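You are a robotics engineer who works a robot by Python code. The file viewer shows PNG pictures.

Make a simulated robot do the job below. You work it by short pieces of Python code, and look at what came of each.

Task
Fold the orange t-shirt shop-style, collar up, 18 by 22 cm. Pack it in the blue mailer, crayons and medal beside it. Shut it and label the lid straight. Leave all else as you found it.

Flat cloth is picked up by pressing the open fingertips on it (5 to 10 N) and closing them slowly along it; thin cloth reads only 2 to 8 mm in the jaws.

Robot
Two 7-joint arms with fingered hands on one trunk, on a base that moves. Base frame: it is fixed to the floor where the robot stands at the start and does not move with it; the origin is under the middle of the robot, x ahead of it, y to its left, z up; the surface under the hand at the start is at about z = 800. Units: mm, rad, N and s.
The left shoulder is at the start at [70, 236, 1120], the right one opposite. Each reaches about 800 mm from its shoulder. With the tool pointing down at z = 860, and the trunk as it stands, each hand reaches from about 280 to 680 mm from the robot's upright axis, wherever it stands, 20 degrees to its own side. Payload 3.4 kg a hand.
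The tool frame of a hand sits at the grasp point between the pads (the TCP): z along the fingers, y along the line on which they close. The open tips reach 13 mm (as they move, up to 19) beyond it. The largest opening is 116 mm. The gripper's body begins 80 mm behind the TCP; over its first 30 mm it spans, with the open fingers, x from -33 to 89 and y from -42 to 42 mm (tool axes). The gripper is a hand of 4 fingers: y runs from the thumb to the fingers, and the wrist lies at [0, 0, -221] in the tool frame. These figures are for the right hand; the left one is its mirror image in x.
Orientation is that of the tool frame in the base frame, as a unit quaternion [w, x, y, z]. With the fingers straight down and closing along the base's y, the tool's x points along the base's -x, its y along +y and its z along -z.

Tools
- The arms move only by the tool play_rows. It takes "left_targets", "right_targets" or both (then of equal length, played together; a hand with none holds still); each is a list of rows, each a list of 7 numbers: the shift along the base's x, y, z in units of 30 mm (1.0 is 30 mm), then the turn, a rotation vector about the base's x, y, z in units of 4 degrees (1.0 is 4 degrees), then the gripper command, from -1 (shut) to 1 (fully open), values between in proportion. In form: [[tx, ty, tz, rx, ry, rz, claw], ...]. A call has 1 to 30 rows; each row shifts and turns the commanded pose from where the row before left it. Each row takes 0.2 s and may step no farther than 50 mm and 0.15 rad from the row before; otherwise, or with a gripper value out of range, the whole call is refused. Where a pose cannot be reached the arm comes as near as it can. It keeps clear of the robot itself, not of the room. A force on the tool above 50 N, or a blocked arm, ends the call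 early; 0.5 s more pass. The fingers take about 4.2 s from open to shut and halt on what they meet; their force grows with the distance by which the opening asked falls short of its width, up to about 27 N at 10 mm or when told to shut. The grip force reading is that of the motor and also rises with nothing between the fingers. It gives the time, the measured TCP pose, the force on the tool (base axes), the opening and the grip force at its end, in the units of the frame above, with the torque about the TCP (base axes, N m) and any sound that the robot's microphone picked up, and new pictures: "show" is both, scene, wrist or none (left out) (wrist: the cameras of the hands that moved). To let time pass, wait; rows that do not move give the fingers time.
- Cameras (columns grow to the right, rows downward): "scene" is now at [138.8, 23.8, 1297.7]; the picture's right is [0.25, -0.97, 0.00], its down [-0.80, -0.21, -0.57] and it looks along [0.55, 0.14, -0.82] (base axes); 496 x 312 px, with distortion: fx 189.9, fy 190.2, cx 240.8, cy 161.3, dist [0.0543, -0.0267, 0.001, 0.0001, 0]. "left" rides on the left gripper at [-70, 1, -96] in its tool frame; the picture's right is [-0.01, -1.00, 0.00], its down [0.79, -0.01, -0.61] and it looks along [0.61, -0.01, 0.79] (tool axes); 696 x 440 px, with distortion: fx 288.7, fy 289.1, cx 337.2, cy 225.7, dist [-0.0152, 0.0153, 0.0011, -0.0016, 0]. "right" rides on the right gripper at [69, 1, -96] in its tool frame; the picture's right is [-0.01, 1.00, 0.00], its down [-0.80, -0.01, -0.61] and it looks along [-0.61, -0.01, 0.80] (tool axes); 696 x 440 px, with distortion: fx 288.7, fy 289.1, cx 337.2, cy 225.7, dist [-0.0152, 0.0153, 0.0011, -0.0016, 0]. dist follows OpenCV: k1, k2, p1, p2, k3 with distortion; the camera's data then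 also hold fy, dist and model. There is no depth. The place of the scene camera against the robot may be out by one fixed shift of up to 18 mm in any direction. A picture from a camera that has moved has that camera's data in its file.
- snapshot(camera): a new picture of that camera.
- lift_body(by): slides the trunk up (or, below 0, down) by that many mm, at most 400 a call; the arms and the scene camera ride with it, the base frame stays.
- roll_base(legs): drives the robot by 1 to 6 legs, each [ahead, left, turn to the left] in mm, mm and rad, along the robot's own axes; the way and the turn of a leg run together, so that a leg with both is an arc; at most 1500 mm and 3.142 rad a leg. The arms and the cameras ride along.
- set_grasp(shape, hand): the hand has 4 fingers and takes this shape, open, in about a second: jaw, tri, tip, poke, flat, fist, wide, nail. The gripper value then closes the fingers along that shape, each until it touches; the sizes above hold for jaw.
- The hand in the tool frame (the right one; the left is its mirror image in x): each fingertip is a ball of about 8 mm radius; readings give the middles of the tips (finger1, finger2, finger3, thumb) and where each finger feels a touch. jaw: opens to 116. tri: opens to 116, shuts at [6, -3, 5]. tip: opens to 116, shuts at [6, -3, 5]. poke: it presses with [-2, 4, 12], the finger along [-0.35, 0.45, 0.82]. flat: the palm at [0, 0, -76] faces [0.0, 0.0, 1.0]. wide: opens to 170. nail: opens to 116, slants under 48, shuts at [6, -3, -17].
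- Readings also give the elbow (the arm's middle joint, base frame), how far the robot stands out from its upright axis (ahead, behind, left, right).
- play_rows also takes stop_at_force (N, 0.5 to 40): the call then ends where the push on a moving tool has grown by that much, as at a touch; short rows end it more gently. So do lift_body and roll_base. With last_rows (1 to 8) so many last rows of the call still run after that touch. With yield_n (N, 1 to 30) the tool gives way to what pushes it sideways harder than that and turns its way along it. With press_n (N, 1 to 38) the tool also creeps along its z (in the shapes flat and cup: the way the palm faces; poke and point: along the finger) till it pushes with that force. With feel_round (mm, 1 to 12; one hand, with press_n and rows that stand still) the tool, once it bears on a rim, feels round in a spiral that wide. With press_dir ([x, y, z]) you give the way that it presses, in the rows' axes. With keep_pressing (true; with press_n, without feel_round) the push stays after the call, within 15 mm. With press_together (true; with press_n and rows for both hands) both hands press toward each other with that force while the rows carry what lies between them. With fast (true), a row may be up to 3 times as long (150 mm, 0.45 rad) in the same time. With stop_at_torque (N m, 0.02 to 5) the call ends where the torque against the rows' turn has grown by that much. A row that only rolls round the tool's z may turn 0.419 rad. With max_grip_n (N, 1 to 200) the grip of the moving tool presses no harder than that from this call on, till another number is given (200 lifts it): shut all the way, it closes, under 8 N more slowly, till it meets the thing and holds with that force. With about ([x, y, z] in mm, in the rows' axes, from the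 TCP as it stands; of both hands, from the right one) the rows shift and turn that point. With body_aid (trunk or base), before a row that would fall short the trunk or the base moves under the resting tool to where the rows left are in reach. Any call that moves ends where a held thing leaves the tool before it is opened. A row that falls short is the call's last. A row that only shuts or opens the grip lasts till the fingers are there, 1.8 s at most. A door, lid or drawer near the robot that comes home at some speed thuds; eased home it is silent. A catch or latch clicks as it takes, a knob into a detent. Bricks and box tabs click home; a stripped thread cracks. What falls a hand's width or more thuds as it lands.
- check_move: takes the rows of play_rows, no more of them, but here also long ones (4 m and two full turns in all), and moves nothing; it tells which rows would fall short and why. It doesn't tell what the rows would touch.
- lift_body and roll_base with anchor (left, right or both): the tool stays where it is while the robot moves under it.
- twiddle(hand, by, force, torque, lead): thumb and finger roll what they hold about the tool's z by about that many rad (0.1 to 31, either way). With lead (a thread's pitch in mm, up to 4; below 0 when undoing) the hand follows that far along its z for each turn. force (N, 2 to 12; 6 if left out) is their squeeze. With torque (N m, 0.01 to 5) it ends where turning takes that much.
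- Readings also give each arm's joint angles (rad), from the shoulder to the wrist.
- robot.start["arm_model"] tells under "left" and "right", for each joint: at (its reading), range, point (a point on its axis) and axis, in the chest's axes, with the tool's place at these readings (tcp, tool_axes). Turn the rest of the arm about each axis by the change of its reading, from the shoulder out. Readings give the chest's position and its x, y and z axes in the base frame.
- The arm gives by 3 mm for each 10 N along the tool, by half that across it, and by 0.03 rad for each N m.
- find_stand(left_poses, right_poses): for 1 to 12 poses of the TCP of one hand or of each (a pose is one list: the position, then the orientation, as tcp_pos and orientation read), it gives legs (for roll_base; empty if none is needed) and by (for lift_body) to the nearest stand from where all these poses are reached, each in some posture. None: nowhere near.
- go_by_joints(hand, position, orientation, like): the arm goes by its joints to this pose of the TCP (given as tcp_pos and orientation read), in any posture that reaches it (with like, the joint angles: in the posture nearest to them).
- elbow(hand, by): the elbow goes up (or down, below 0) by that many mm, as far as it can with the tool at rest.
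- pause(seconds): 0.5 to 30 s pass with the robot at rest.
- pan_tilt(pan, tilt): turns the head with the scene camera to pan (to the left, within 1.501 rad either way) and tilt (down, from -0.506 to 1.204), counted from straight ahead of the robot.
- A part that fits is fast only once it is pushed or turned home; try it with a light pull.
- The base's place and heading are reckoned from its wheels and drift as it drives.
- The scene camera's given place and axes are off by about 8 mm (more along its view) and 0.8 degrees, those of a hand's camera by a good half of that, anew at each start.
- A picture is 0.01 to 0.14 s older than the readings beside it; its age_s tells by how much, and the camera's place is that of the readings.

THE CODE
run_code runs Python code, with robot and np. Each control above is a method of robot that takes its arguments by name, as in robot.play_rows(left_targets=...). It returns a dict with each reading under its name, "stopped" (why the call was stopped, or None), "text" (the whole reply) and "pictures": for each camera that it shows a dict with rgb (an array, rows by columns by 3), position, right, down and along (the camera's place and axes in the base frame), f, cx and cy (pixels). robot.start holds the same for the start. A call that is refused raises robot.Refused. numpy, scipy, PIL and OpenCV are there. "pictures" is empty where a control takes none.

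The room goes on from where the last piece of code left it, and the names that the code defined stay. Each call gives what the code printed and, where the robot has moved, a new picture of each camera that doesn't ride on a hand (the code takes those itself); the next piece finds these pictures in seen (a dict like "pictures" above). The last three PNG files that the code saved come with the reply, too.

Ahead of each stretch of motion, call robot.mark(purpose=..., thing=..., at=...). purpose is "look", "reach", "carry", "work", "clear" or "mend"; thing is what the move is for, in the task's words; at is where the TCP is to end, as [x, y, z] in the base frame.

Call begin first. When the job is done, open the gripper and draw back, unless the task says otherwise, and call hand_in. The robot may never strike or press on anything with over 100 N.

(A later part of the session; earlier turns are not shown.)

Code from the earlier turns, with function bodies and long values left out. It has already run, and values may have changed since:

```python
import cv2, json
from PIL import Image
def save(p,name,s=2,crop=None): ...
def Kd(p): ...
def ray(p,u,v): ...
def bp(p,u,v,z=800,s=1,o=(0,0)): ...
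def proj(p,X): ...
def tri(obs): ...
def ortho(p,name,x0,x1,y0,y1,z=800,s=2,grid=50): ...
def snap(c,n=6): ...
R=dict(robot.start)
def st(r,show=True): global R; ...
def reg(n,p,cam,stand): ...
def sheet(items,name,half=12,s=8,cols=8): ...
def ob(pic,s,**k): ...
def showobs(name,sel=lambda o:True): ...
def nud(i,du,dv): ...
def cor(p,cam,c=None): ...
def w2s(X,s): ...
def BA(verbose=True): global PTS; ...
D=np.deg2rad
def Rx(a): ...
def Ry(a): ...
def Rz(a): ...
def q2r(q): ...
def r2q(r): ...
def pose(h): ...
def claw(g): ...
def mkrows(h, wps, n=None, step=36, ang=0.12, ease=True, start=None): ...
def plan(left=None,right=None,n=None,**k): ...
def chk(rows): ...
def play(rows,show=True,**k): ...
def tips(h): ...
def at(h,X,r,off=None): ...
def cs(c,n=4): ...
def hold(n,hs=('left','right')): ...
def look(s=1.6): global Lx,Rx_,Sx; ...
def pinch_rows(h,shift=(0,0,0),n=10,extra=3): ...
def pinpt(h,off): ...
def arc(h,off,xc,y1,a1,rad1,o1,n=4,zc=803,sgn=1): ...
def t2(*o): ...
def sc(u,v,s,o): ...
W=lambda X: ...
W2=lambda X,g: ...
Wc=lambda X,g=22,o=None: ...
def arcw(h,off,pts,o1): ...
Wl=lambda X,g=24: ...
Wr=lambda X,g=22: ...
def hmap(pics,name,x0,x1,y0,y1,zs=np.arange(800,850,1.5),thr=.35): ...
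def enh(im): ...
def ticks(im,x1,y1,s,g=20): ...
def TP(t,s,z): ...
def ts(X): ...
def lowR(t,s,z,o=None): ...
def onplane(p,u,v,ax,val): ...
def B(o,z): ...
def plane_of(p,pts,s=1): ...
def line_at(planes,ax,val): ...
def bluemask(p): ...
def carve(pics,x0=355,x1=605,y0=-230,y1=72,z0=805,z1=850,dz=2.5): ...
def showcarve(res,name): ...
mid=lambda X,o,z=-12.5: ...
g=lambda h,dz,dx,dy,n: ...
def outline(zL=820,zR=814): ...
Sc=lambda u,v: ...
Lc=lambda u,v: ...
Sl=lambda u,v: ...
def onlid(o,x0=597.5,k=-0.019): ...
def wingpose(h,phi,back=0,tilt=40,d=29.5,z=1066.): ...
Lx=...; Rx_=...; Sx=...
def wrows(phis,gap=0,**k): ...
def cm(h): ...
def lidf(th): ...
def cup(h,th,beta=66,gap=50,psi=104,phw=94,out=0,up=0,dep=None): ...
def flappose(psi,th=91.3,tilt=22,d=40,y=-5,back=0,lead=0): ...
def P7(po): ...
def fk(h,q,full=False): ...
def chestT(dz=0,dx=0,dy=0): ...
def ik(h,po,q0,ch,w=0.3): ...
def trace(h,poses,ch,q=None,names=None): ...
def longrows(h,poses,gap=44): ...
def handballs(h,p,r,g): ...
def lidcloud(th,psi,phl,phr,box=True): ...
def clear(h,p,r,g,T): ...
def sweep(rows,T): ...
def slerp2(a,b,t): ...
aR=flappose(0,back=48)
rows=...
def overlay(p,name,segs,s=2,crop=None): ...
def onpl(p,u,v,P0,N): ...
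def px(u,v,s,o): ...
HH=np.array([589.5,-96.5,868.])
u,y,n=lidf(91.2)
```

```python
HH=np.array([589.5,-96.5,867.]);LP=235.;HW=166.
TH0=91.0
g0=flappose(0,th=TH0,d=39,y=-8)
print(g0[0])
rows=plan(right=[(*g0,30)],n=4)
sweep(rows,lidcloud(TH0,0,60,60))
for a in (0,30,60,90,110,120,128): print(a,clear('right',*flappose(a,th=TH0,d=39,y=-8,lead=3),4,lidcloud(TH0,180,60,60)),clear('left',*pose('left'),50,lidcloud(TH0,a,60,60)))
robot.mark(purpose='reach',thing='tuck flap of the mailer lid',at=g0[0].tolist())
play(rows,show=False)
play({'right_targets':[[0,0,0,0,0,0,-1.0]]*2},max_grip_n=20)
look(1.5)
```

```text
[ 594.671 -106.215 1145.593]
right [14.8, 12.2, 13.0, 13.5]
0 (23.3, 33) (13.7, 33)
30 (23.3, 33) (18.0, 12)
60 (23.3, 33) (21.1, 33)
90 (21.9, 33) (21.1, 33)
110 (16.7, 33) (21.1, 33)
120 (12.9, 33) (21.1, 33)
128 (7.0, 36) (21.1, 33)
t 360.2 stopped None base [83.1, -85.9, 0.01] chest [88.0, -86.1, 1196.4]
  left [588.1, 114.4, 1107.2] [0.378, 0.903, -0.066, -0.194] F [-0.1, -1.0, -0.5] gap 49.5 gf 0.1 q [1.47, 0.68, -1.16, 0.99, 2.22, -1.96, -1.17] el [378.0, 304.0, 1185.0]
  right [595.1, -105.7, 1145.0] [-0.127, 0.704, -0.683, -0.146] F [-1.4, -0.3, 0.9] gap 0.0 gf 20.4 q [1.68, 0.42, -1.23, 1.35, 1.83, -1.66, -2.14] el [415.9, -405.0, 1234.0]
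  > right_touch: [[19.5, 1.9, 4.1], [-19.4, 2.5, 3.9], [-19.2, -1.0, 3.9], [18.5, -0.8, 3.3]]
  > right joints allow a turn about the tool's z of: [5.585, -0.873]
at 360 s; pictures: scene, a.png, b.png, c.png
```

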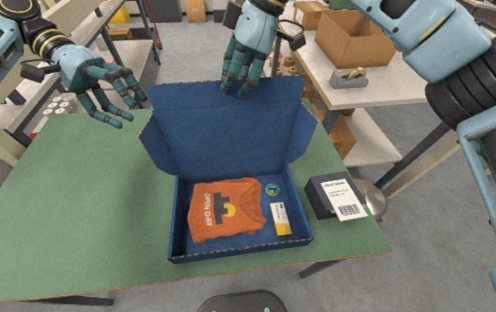

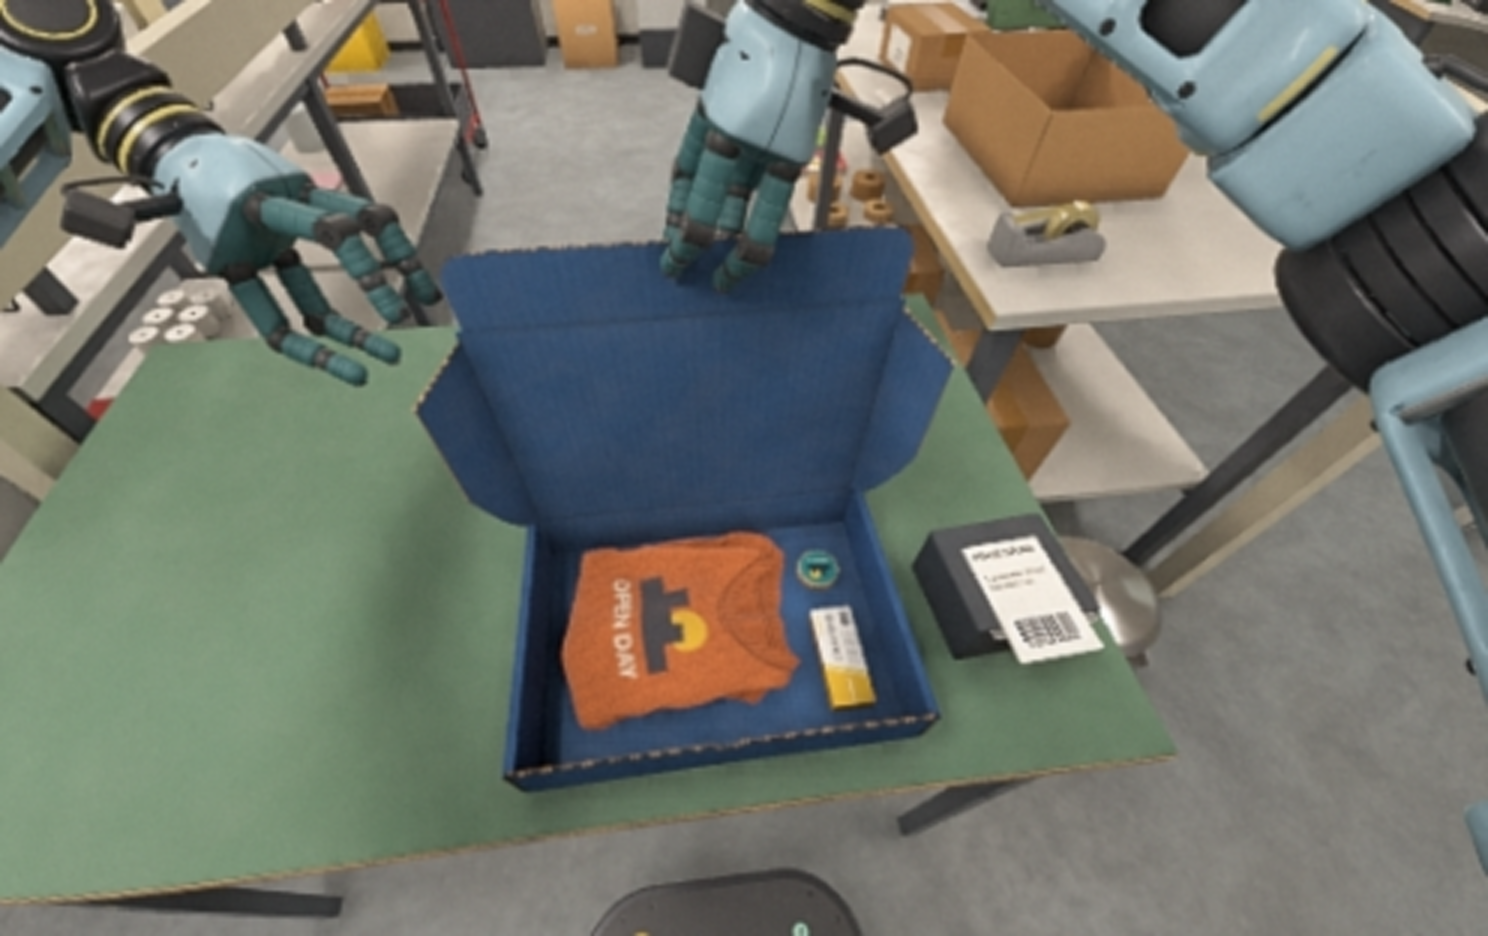

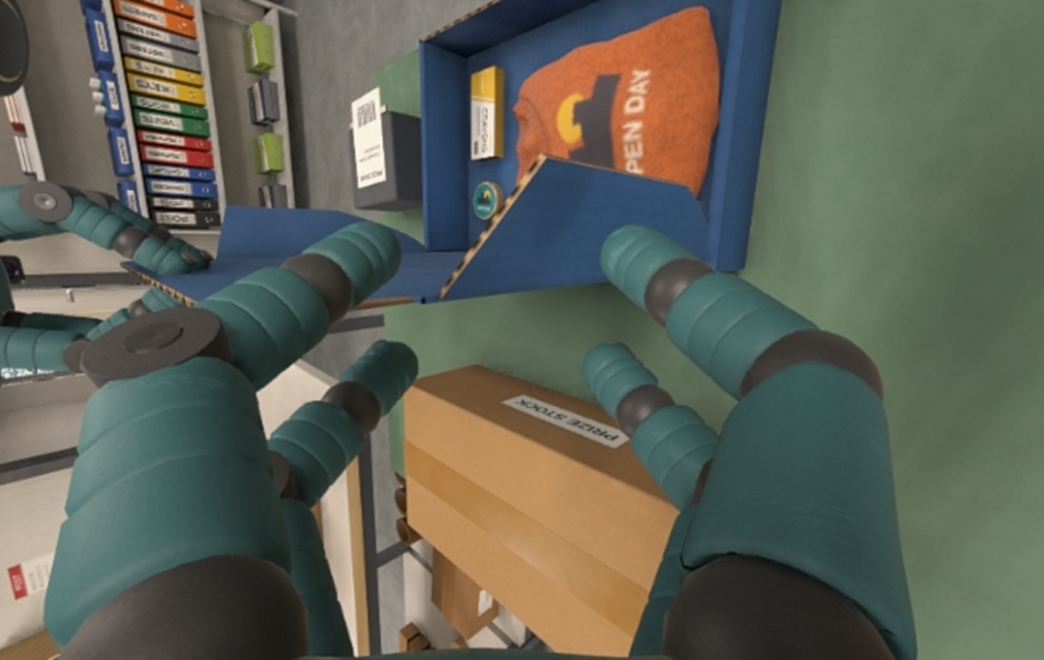

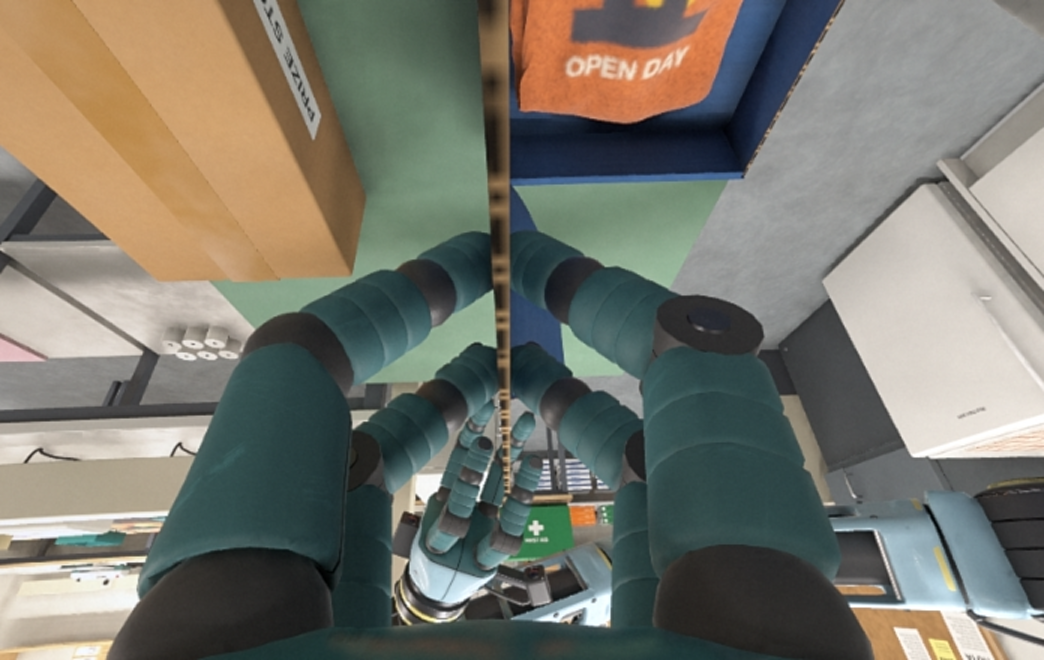

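```python
def frows(angs,lead=3,gap=0,th=TH0,**k):
    return plan(right=[(*flappose(a,th=th,d=38.5,y=-7.6,lead=lead*min(1,a/15)),gap) for a in angs],ang=0.11,ease=False,**k)
rows=frows(np.arange(10,56,9))
robot.mark(purpose='work',thing='tuck flap of the mailer lid',at=flappose(126,th=TH0,d=38.5)[0].tolist())
play(rows)
print(R['right_wrist_torque'])
look(1.5)
```

```text
t 362.7 stopped None base [83.1, -85.9, 0.01] chest [84.4, -85.7, 1196.4]
  left [586.6, 114.9, 1107.0] [0.378, 0.903, -0.066, -0.194] F [0.0, -0.6, -0.8] gap 49.5 gf 0.0 q [1.47, 0.67, -1.16, 0.97, 2.21, -1.96, -1.18] el [380.0, 302.0, 1185.0]
  right [555.7, -106.8, 1133.9] [-0.457, 0.679, -0.536, 0.208] F [-4.9, 2.3, 15.3] gap 0.7 gf 19.3 q [1.59, 0.81, -1.4, 2.4, 0.74, -1.25, -1.66] el [367.0, -498.0, 1206.0]
  > right_touch: [[18.9, 1.8, 3.5], [-18.5, -4.0, 3.2], [-19.0, -7.9, 3.9], [17.4, -1.8, 2.5]]
  > right joints allow a turn about the tool's z of: [5.236, -2.443]
[0.06, -0.06, -0.4]
at 363 s; pictures: scene, a.png, b.png, c.png
```

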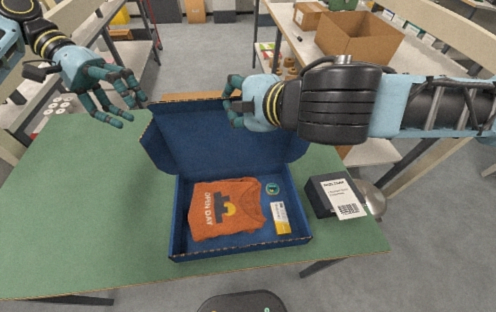

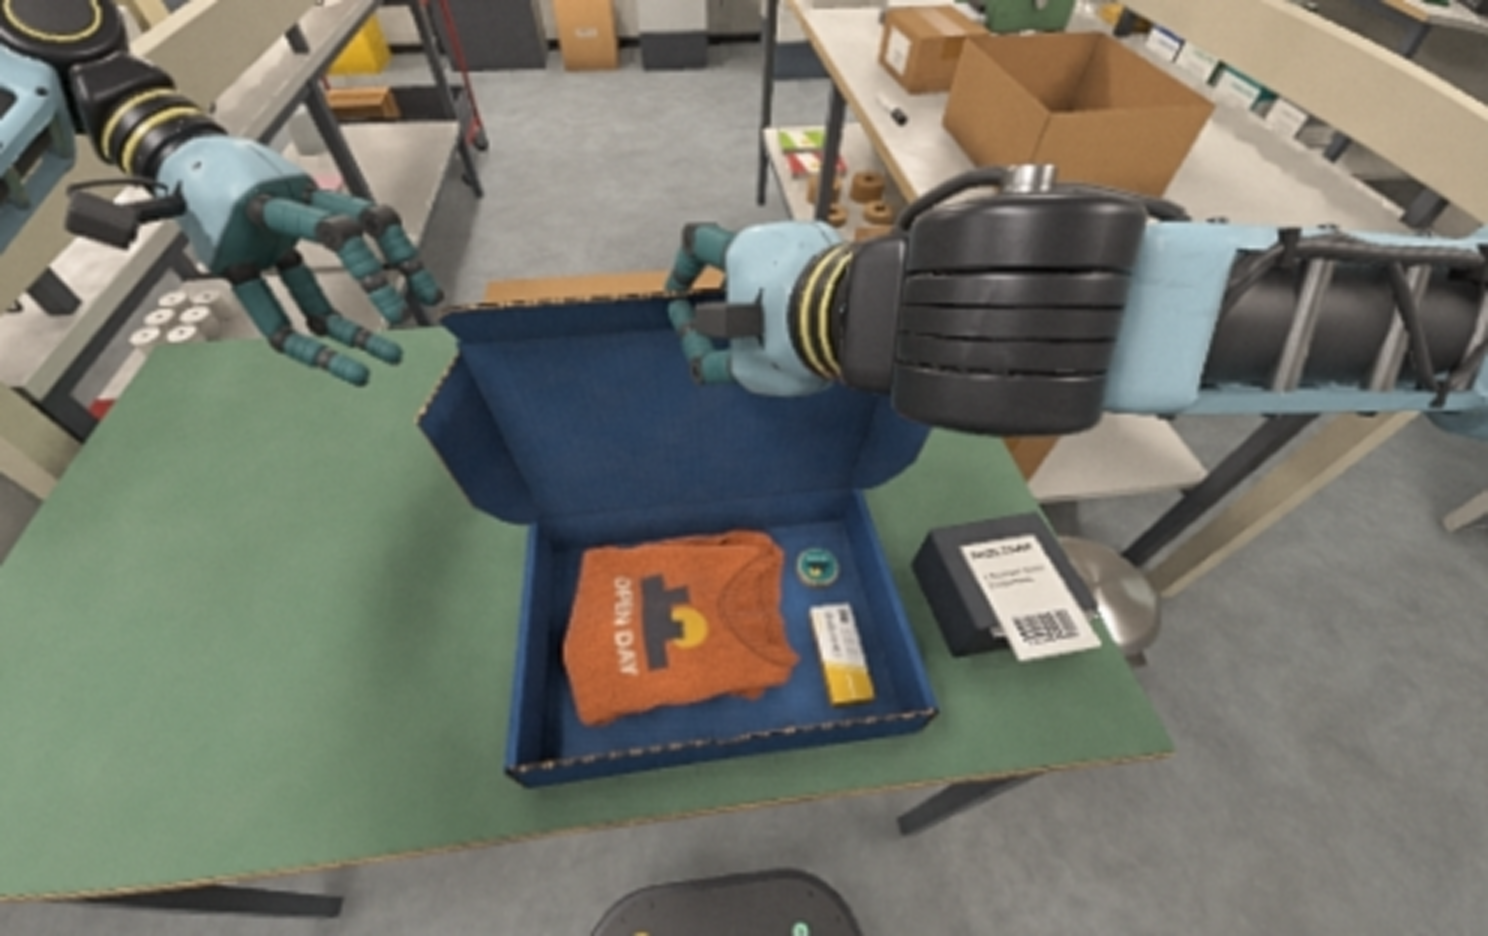

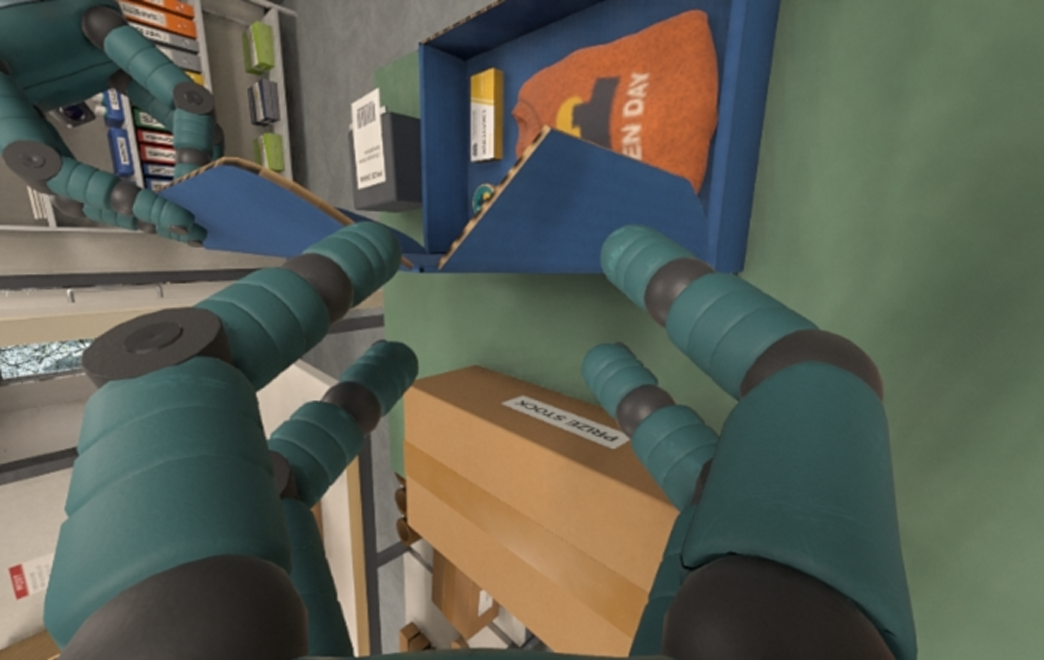

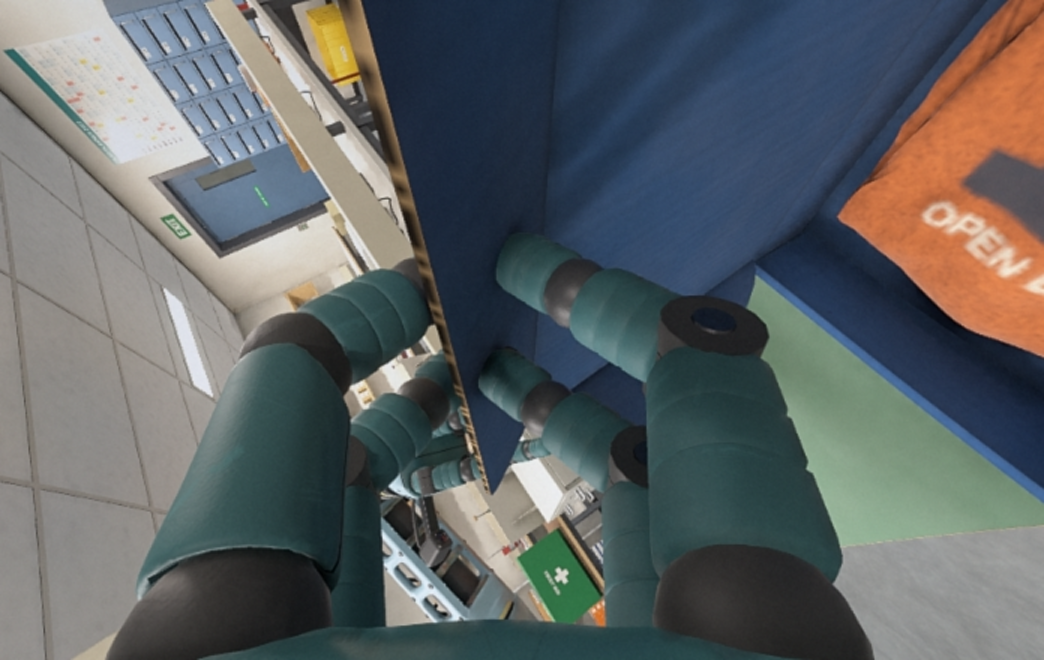

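```python
rows=plan(right=[(*flappose(a,th=TH0,d=38.5,y=-7.6,lead=l),0) for a,l in ((65,0),(76,-3),(88,-5),(100,-6))],ang=0.09,ease=False)
play(rows)
print(R['right_wrist_torque'],flappose(100,th=TH0,d=38.5,y=-7.6,lead=-6)[0])
look(1.5)
```

```text
t 364.8 stopped None base [83.1, -85.9, 0.01] chest [85.0, -86.4, 1196.0]
  left [586.9, 114.2, 1107.1] [0.377, 0.903, -0.066, -0.194] F [0.0, -0.6, 0.5] gap 49.5 gf 0.0 q [1.47, 0.67, -1.16, 0.97, 2.22, -1.96, -1.18] el [380.0, 303.0, 1185.0]
  right [551.4, -106.9, 1095.6] [0.602, -0.582, 0.366, -0.405] F [-6.3, 0.3, 13.6] gap 1.4 gf 19.9 q [1.29, 0.8, -1.79, 2.44, -0.55, -1.28, -1.46] el [358.0, -498.0, 1132.0]
  > right_touch: [[18.6, -0.7, 3.1], [-19.2, -1.5, 2.2], [-19.1, -3.8, 5.7], [18.4, -4.2, 5.0]]
  > right joints allow a turn about the tool's z of: [6.283, -2.269]
[-0.23, -0.11, -0.35] [ 551.262 -107.179 1095.699]
at 365 s; pictures: scene, a.png, b.png, c.png
```

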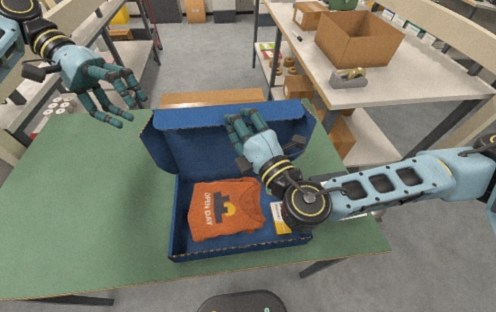

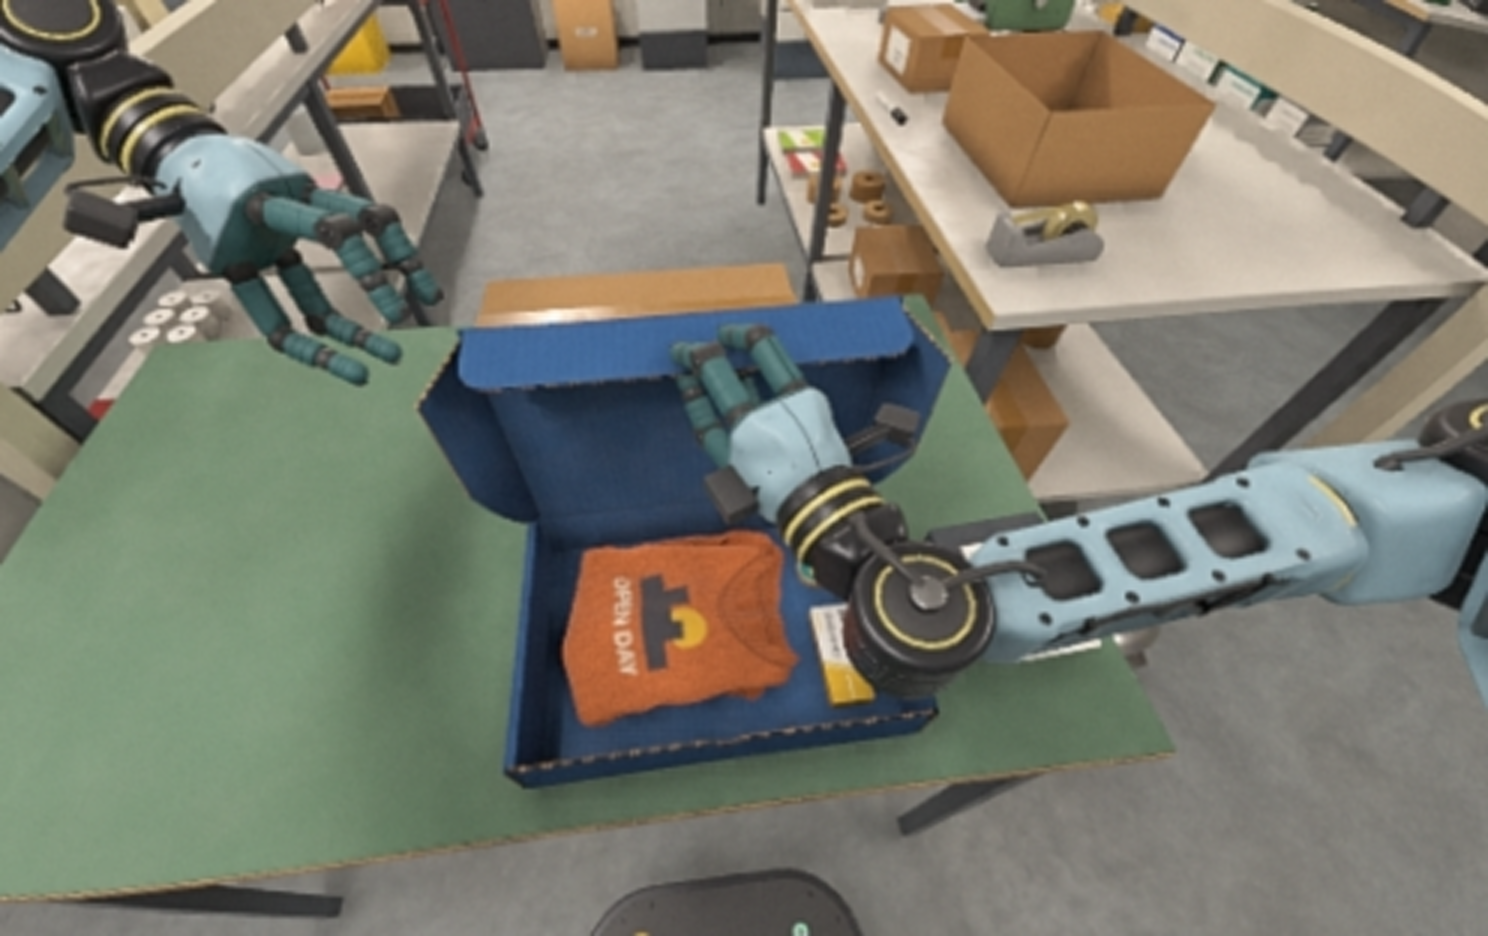

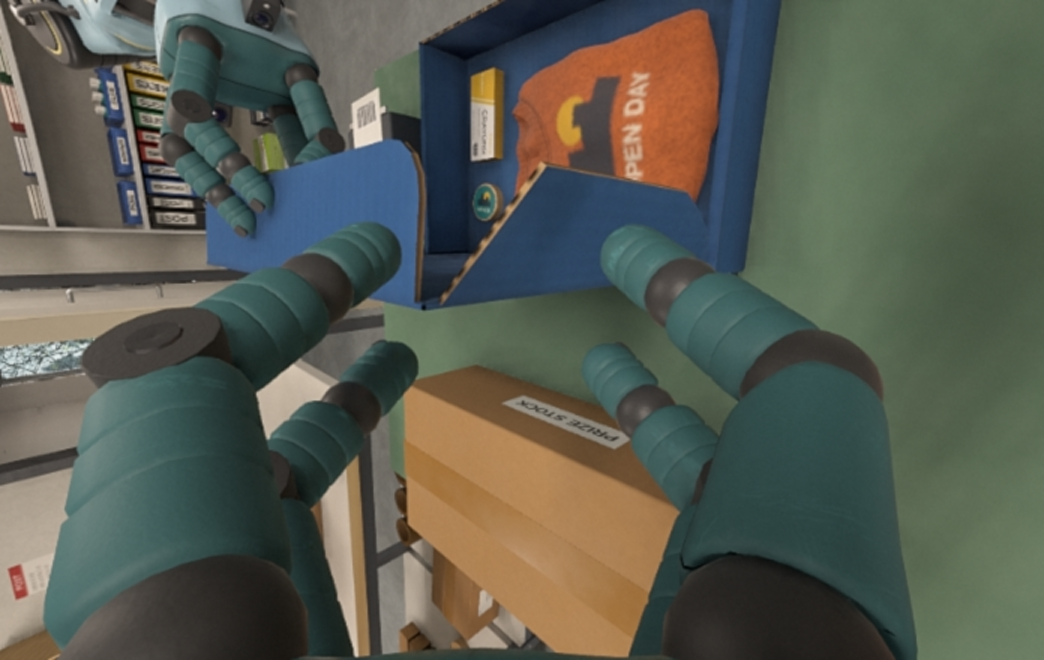

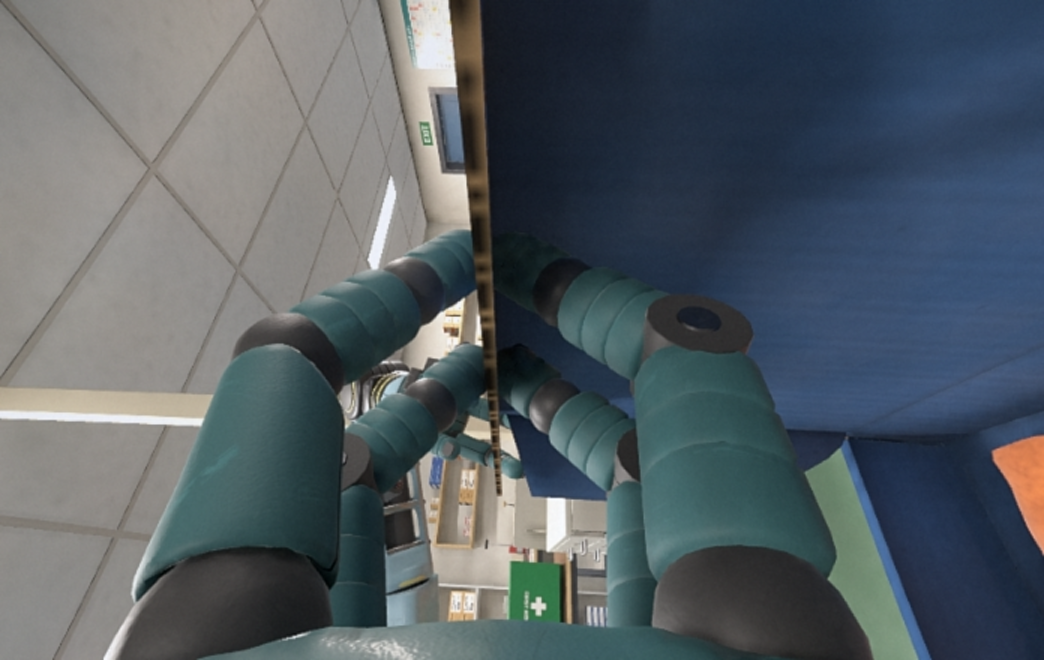

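```python
W_=[(*flappose(a,th=TH0,d=38.5,y=-7.6,lead=l),0) for a,l in ((110,-8),(121,-10),(132,-12))]
for w in W_: print(clear('right',w[0],w[1],4,lidcloud(TH0,180,60,60)))
rows=plan(right=W_,ang=0.08,ease=False)
r=chk(rows)
play(rows)
print(R['right_wrist_torque'],W_[-1][0])
look(1.5)
```

```text
(17.7, 33)
(13.3, 33)
(8.0, 33)
check 6 rows: every row is in reach
right fingertips at the last pose, as now bent (base frame): [[574.0, -124.0, 1069.0], [561.0, -89.0, 1063.0], [555.0, -89.0, 1075.0], [570.0, -123.0, 1082.0]]
t 366.5 stopped None base [83.1, -85.9, 0.01] chest [85.0, -86.1, 1196.4]
  left [586.9, 114.6, 1107.0] [0.377, 0.903, -0.066, -0.194] F [-0.1, -0.2, 0.3] gap 49.5 gf 0.0 q [1.47, 0.67, -1.16, 0.97, 2.22, -1.96, -1.18] el [379.0, 303.0, 1185.0]
  right [560.9, -106.7, 1075.6] [0.676, -0.471, 0.227, -0.52] F [-7.3, 1.8, 15.8] gap 1.4 gf 19.7 q [1.17, 0.7, -1.95, 2.09, -1.23, -1.36, -1.24] el [363.0, -475.0, 1097.0]
  > right_touch: [[18.6, -1.8, 3.2], [-18.9, -0.1, 2.4], [-17.9, -3.8, 5.1], [19.2, -5.0, 4.7]]
  > right joints allow a turn about the tool's z of: [4.189, -2.094]
[-0.14, 0.35, -0.63] [ 560.802 -106.88  1074.458]
at 366 s; pictures: scene, a.png, b.png, c.png
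```

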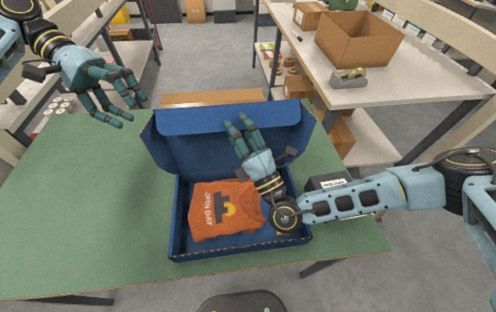

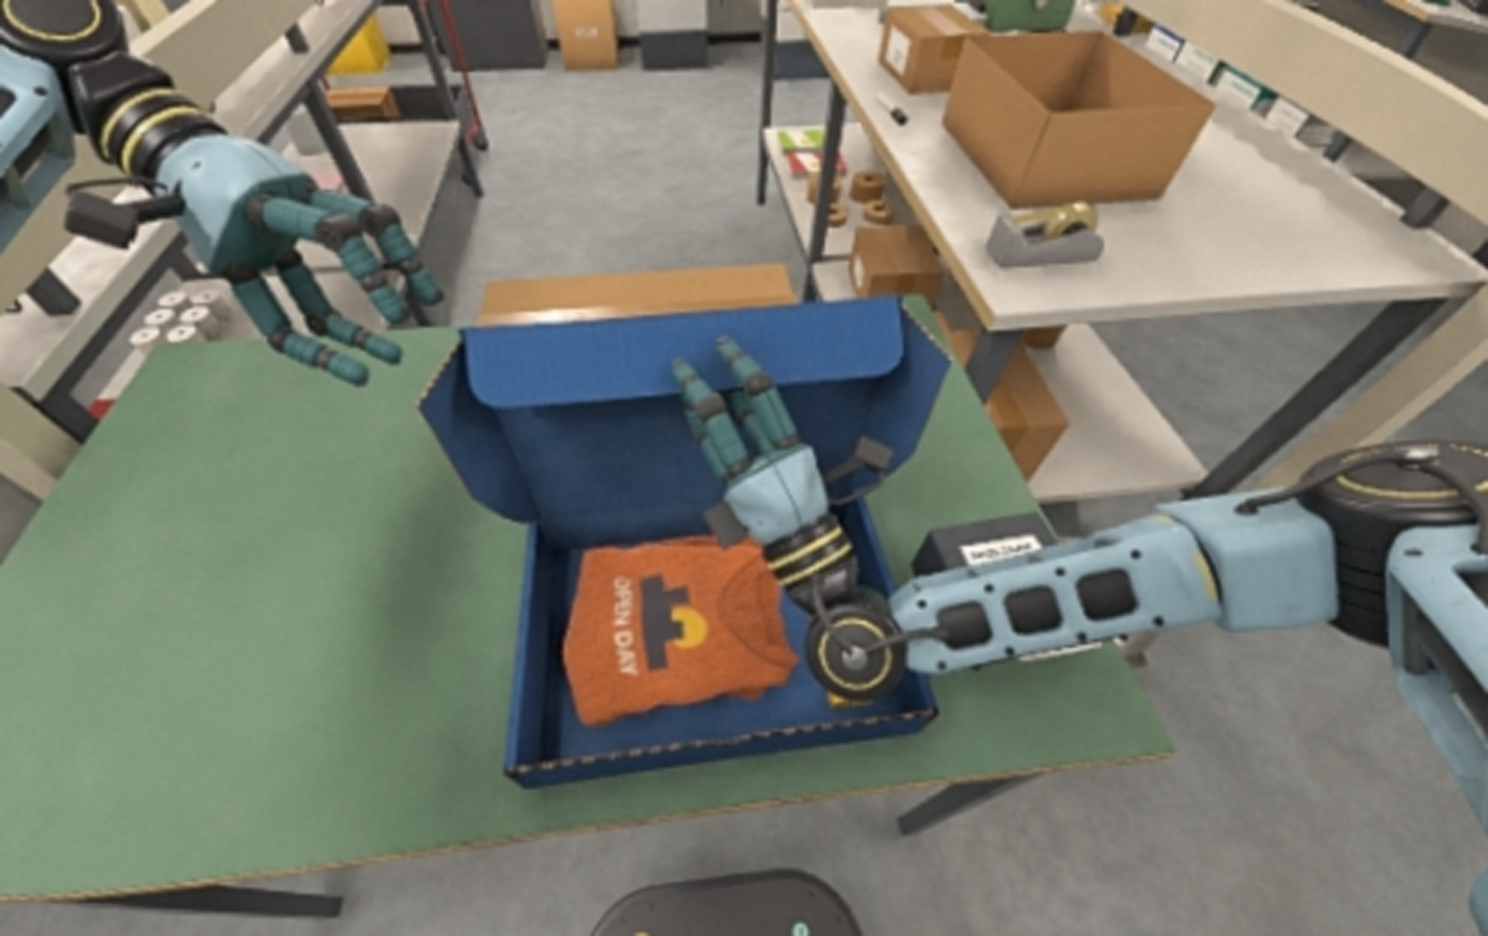

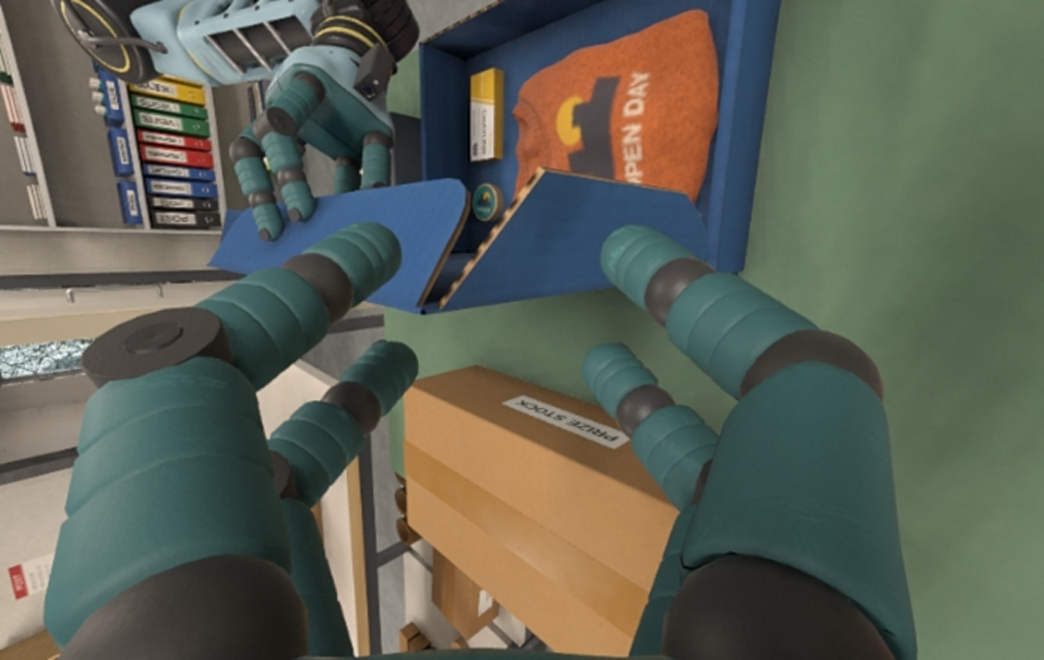

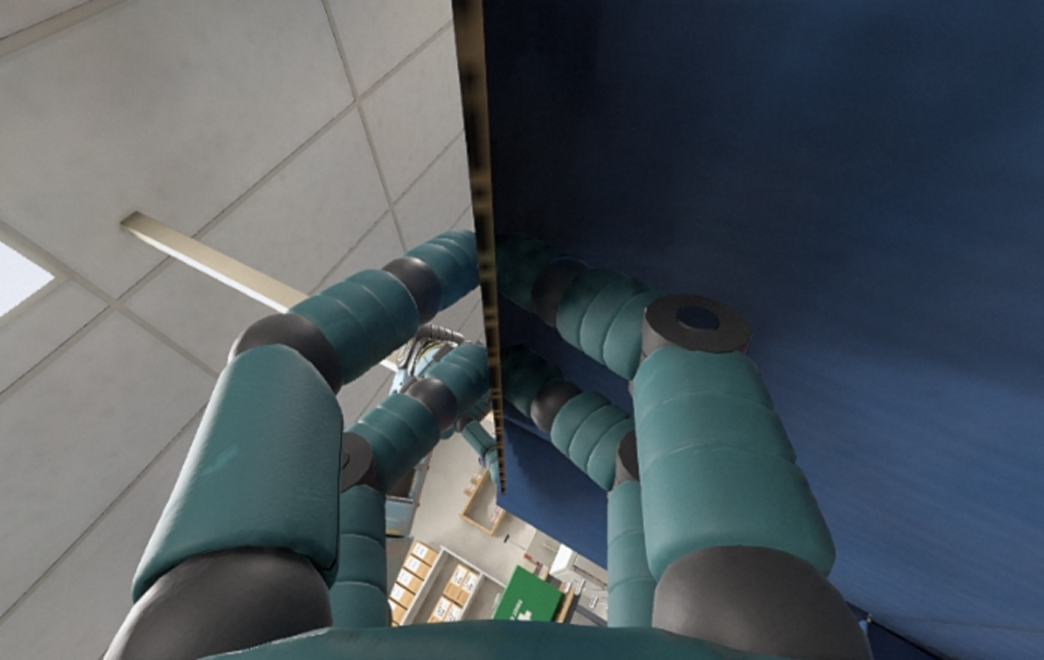

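```python
print(pose('right')[0],R['right_force'],R['clock'])
def flapang(Lx,pts,yy):
    P=[onplane(Lx,*px(a,b,1.5,(0,0)),1,yy) for a,b in pts];d=P[1]-P[0]
    return P,round(float(np.degrees(np.arctan2(-d[0],d[2]))),1)
print(flapang(Lx,[(420,305),(462,215)],66))
rows=plan(right=[(*flappose(a,th=TH0,d=38.5,y=-7.6,lead=l),0) for a,l in ((120,-10),(106,-6))],ang=0.11,ease=False)
robot.mark(purpose='work',thing='tuck flap of the mailer lid',at=flappose(106,th=TH0,d=38.5)[0].tolist())
play(rows)
print(R['right_wrist_torque'])
look(1.5)
```

```text
[ 560.9 -106.7 1075.6] [-7.3, 1.8, 15.8] 366.5
([array([ 589.4,   66. , 1099.5]), array([ 557.2,   66. , 1080.6])], 120.4)
t 367.9 stopped None base [83.1, -85.9, 0.01] chest [85.8, -86.1, 1196.3]
  left [587.4, 114.6, 1107.0] [0.378, 0.903, -0.066, -0.194] F [0.4, -0.6, 0.6] gap 49.5 gf 0.1 q [1.47, 0.68, -1.16, 0.98, 2.22, -1.96, -1.18] el [379.0, 303.0, 1185.0]
  right [552.7, -107.0, 1088.9] [0.619, -0.562, 0.341, -0.43] F [-5.0, 2.0, 9.2] gap 1.6 gf 20.0 q [1.23, 0.79, -1.82, 2.38, -0.72, -1.28, -1.43] el [355.0, -495.0, 1119.0]
  > right_touch: [[18.5, -1.7, 2.3], [-18.6, 0.4, 3.5], [-17.5, -3.4, 4.6], [19.5, -4.9, 4.7]]
  > right joints allow a turn about the tool's z of: [6.283, -2.269]
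[-0.21, -0.03, -0.41]
at 368 s; pictures: scene, a.png, b.png, c.png
```

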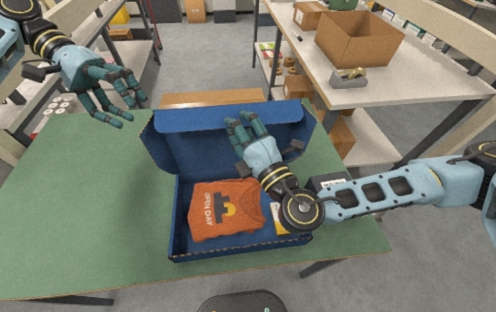

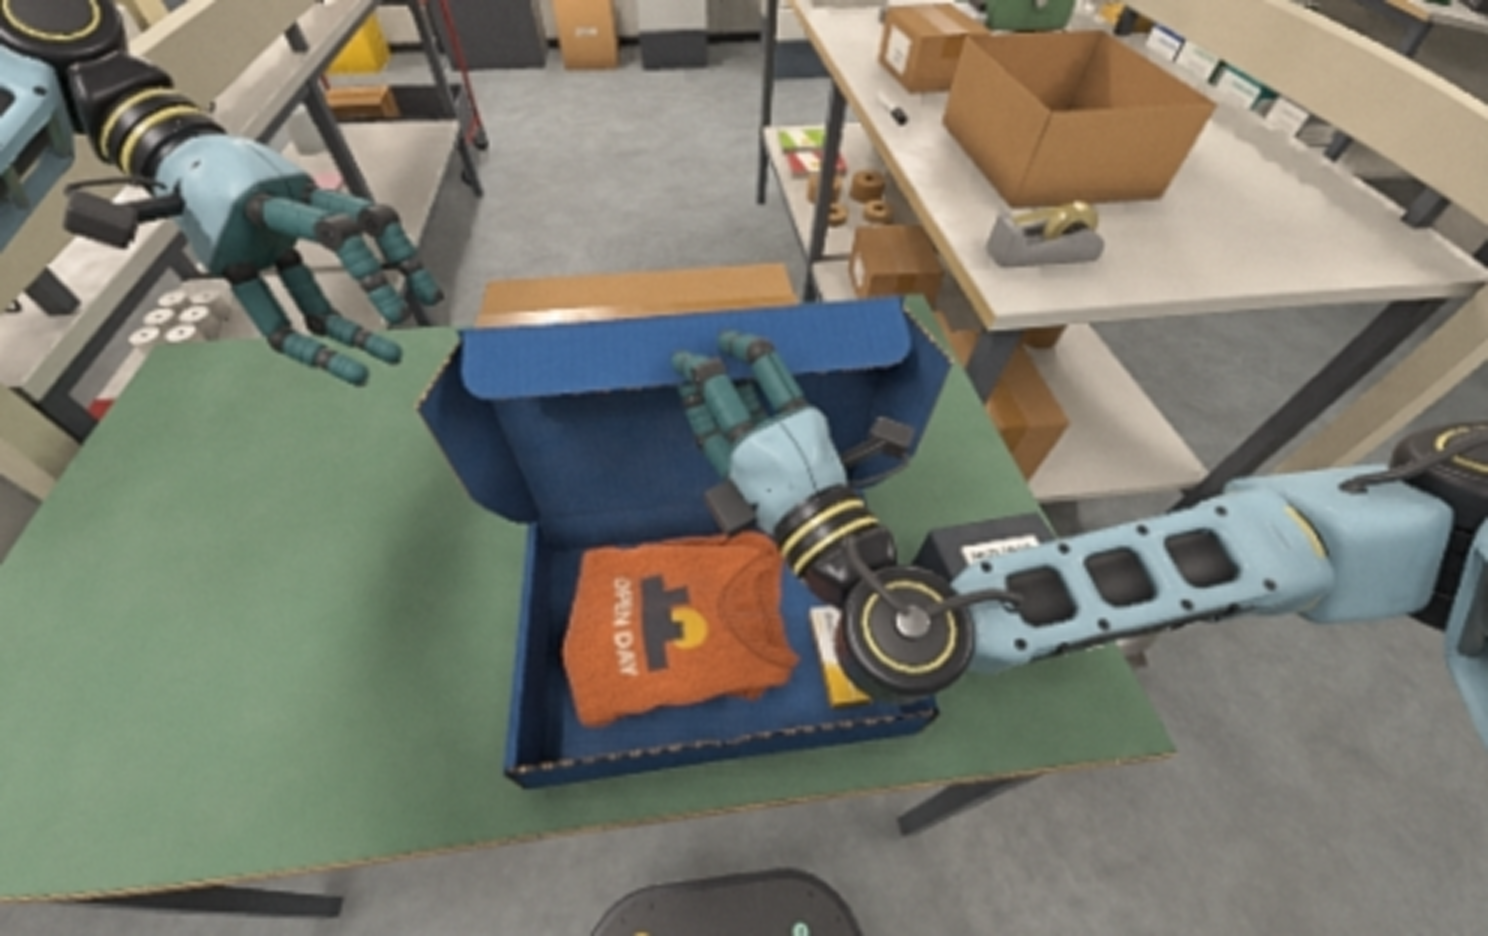

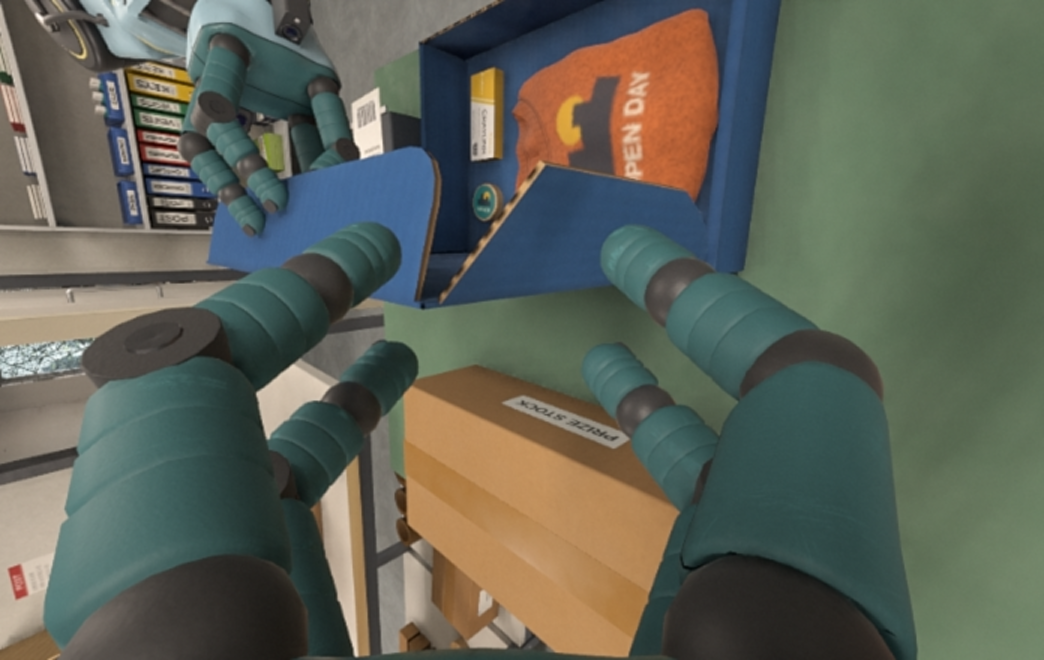

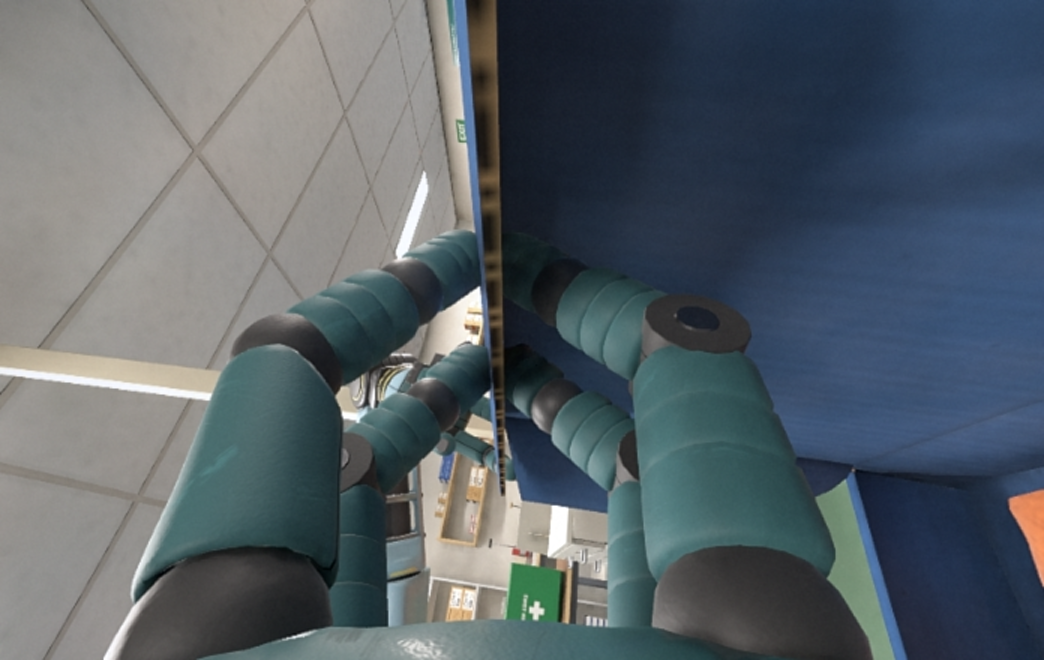

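```python
p,r=pose('right')
e=p+[-44,4,17]
rows={'right_targets':[[0,0,7/30,0,0,0,claw(54)],[0,0,7/30,0,0,0,claw(54)],[0,0,0,0,0,0,claw(54)],[-12/30,1/30,3/30,0,0,0,claw(54)],[-20/30,2/30,0,0,0,0,claw(54)],[-12/30,1/30,0,0,0,0,claw(54)]]}
sweep(rows,lidcloud(TH0,68,60,60));r_=chk(rows)
for dz in (0,20,40,60,80,120): print(dz,clear('right',e+[0,0,dz],r,54,lidcloud(TH0,68,60,60)))
```

```text
right [-2.7, 3.7, 3.7, 7.7, 12.7, 21.4]
check 6 rows: every row is in reach
right fingertips at the last pose, as now bent (base frame): [[521.0, -120.0, 1099.0], [506.0, -85.0, 1096.0], [505.0, -85.0, 1109.0], [521.0, -119.0, 1113.0]]
0 (21.4, 22)
20 (25.4, 33)
40 (9.4, 33)
60 (7.7, 33)
80 (17.8, 36)
120 (48.6, 36)
at 368 s; pictures: scene
```

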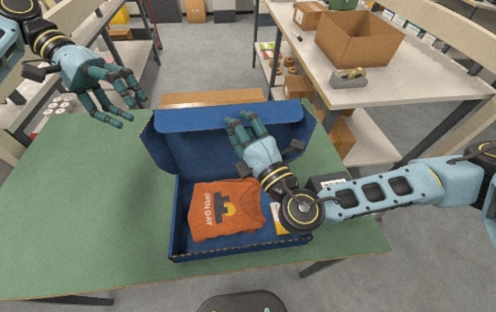

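```python
robot.mark(purpose='clear',thing='tuck flap of the mailer lid',at=e.tolist())
play(rows)
look(1.5)
```

```text
t 369.8 stopped None base [83.1, -85.9, 0.01] chest [87.0, -86.4, 1197.0]
  left [588.0, 114.3, 1106.8] [0.377, 0.903, -0.066, -0.194] F [0.5, -0.2, 0.3] gap 49.5 gf 0.2 q [1.47, 0.68, -1.16, 0.98, 2.22, -1.96, -1.17] el [379.0, 304.0, 1185.0]
  right [511.4, -103.7, 1100.9] [0.617, -0.563, 0.347, -0.427] F [-4.6, 1.0, 0.2] gap 54.5 gf 0.1 q [1.22, 0.77, -1.85, 2.52, -0.72, -1.42, -1.52] el [358.0, -490.0, 1115.0]
  > right joints allow a turn about the tool's z of: [5.585, -2.443]
at 370 s; pictures: scene, a.png, b.png, c.png
```

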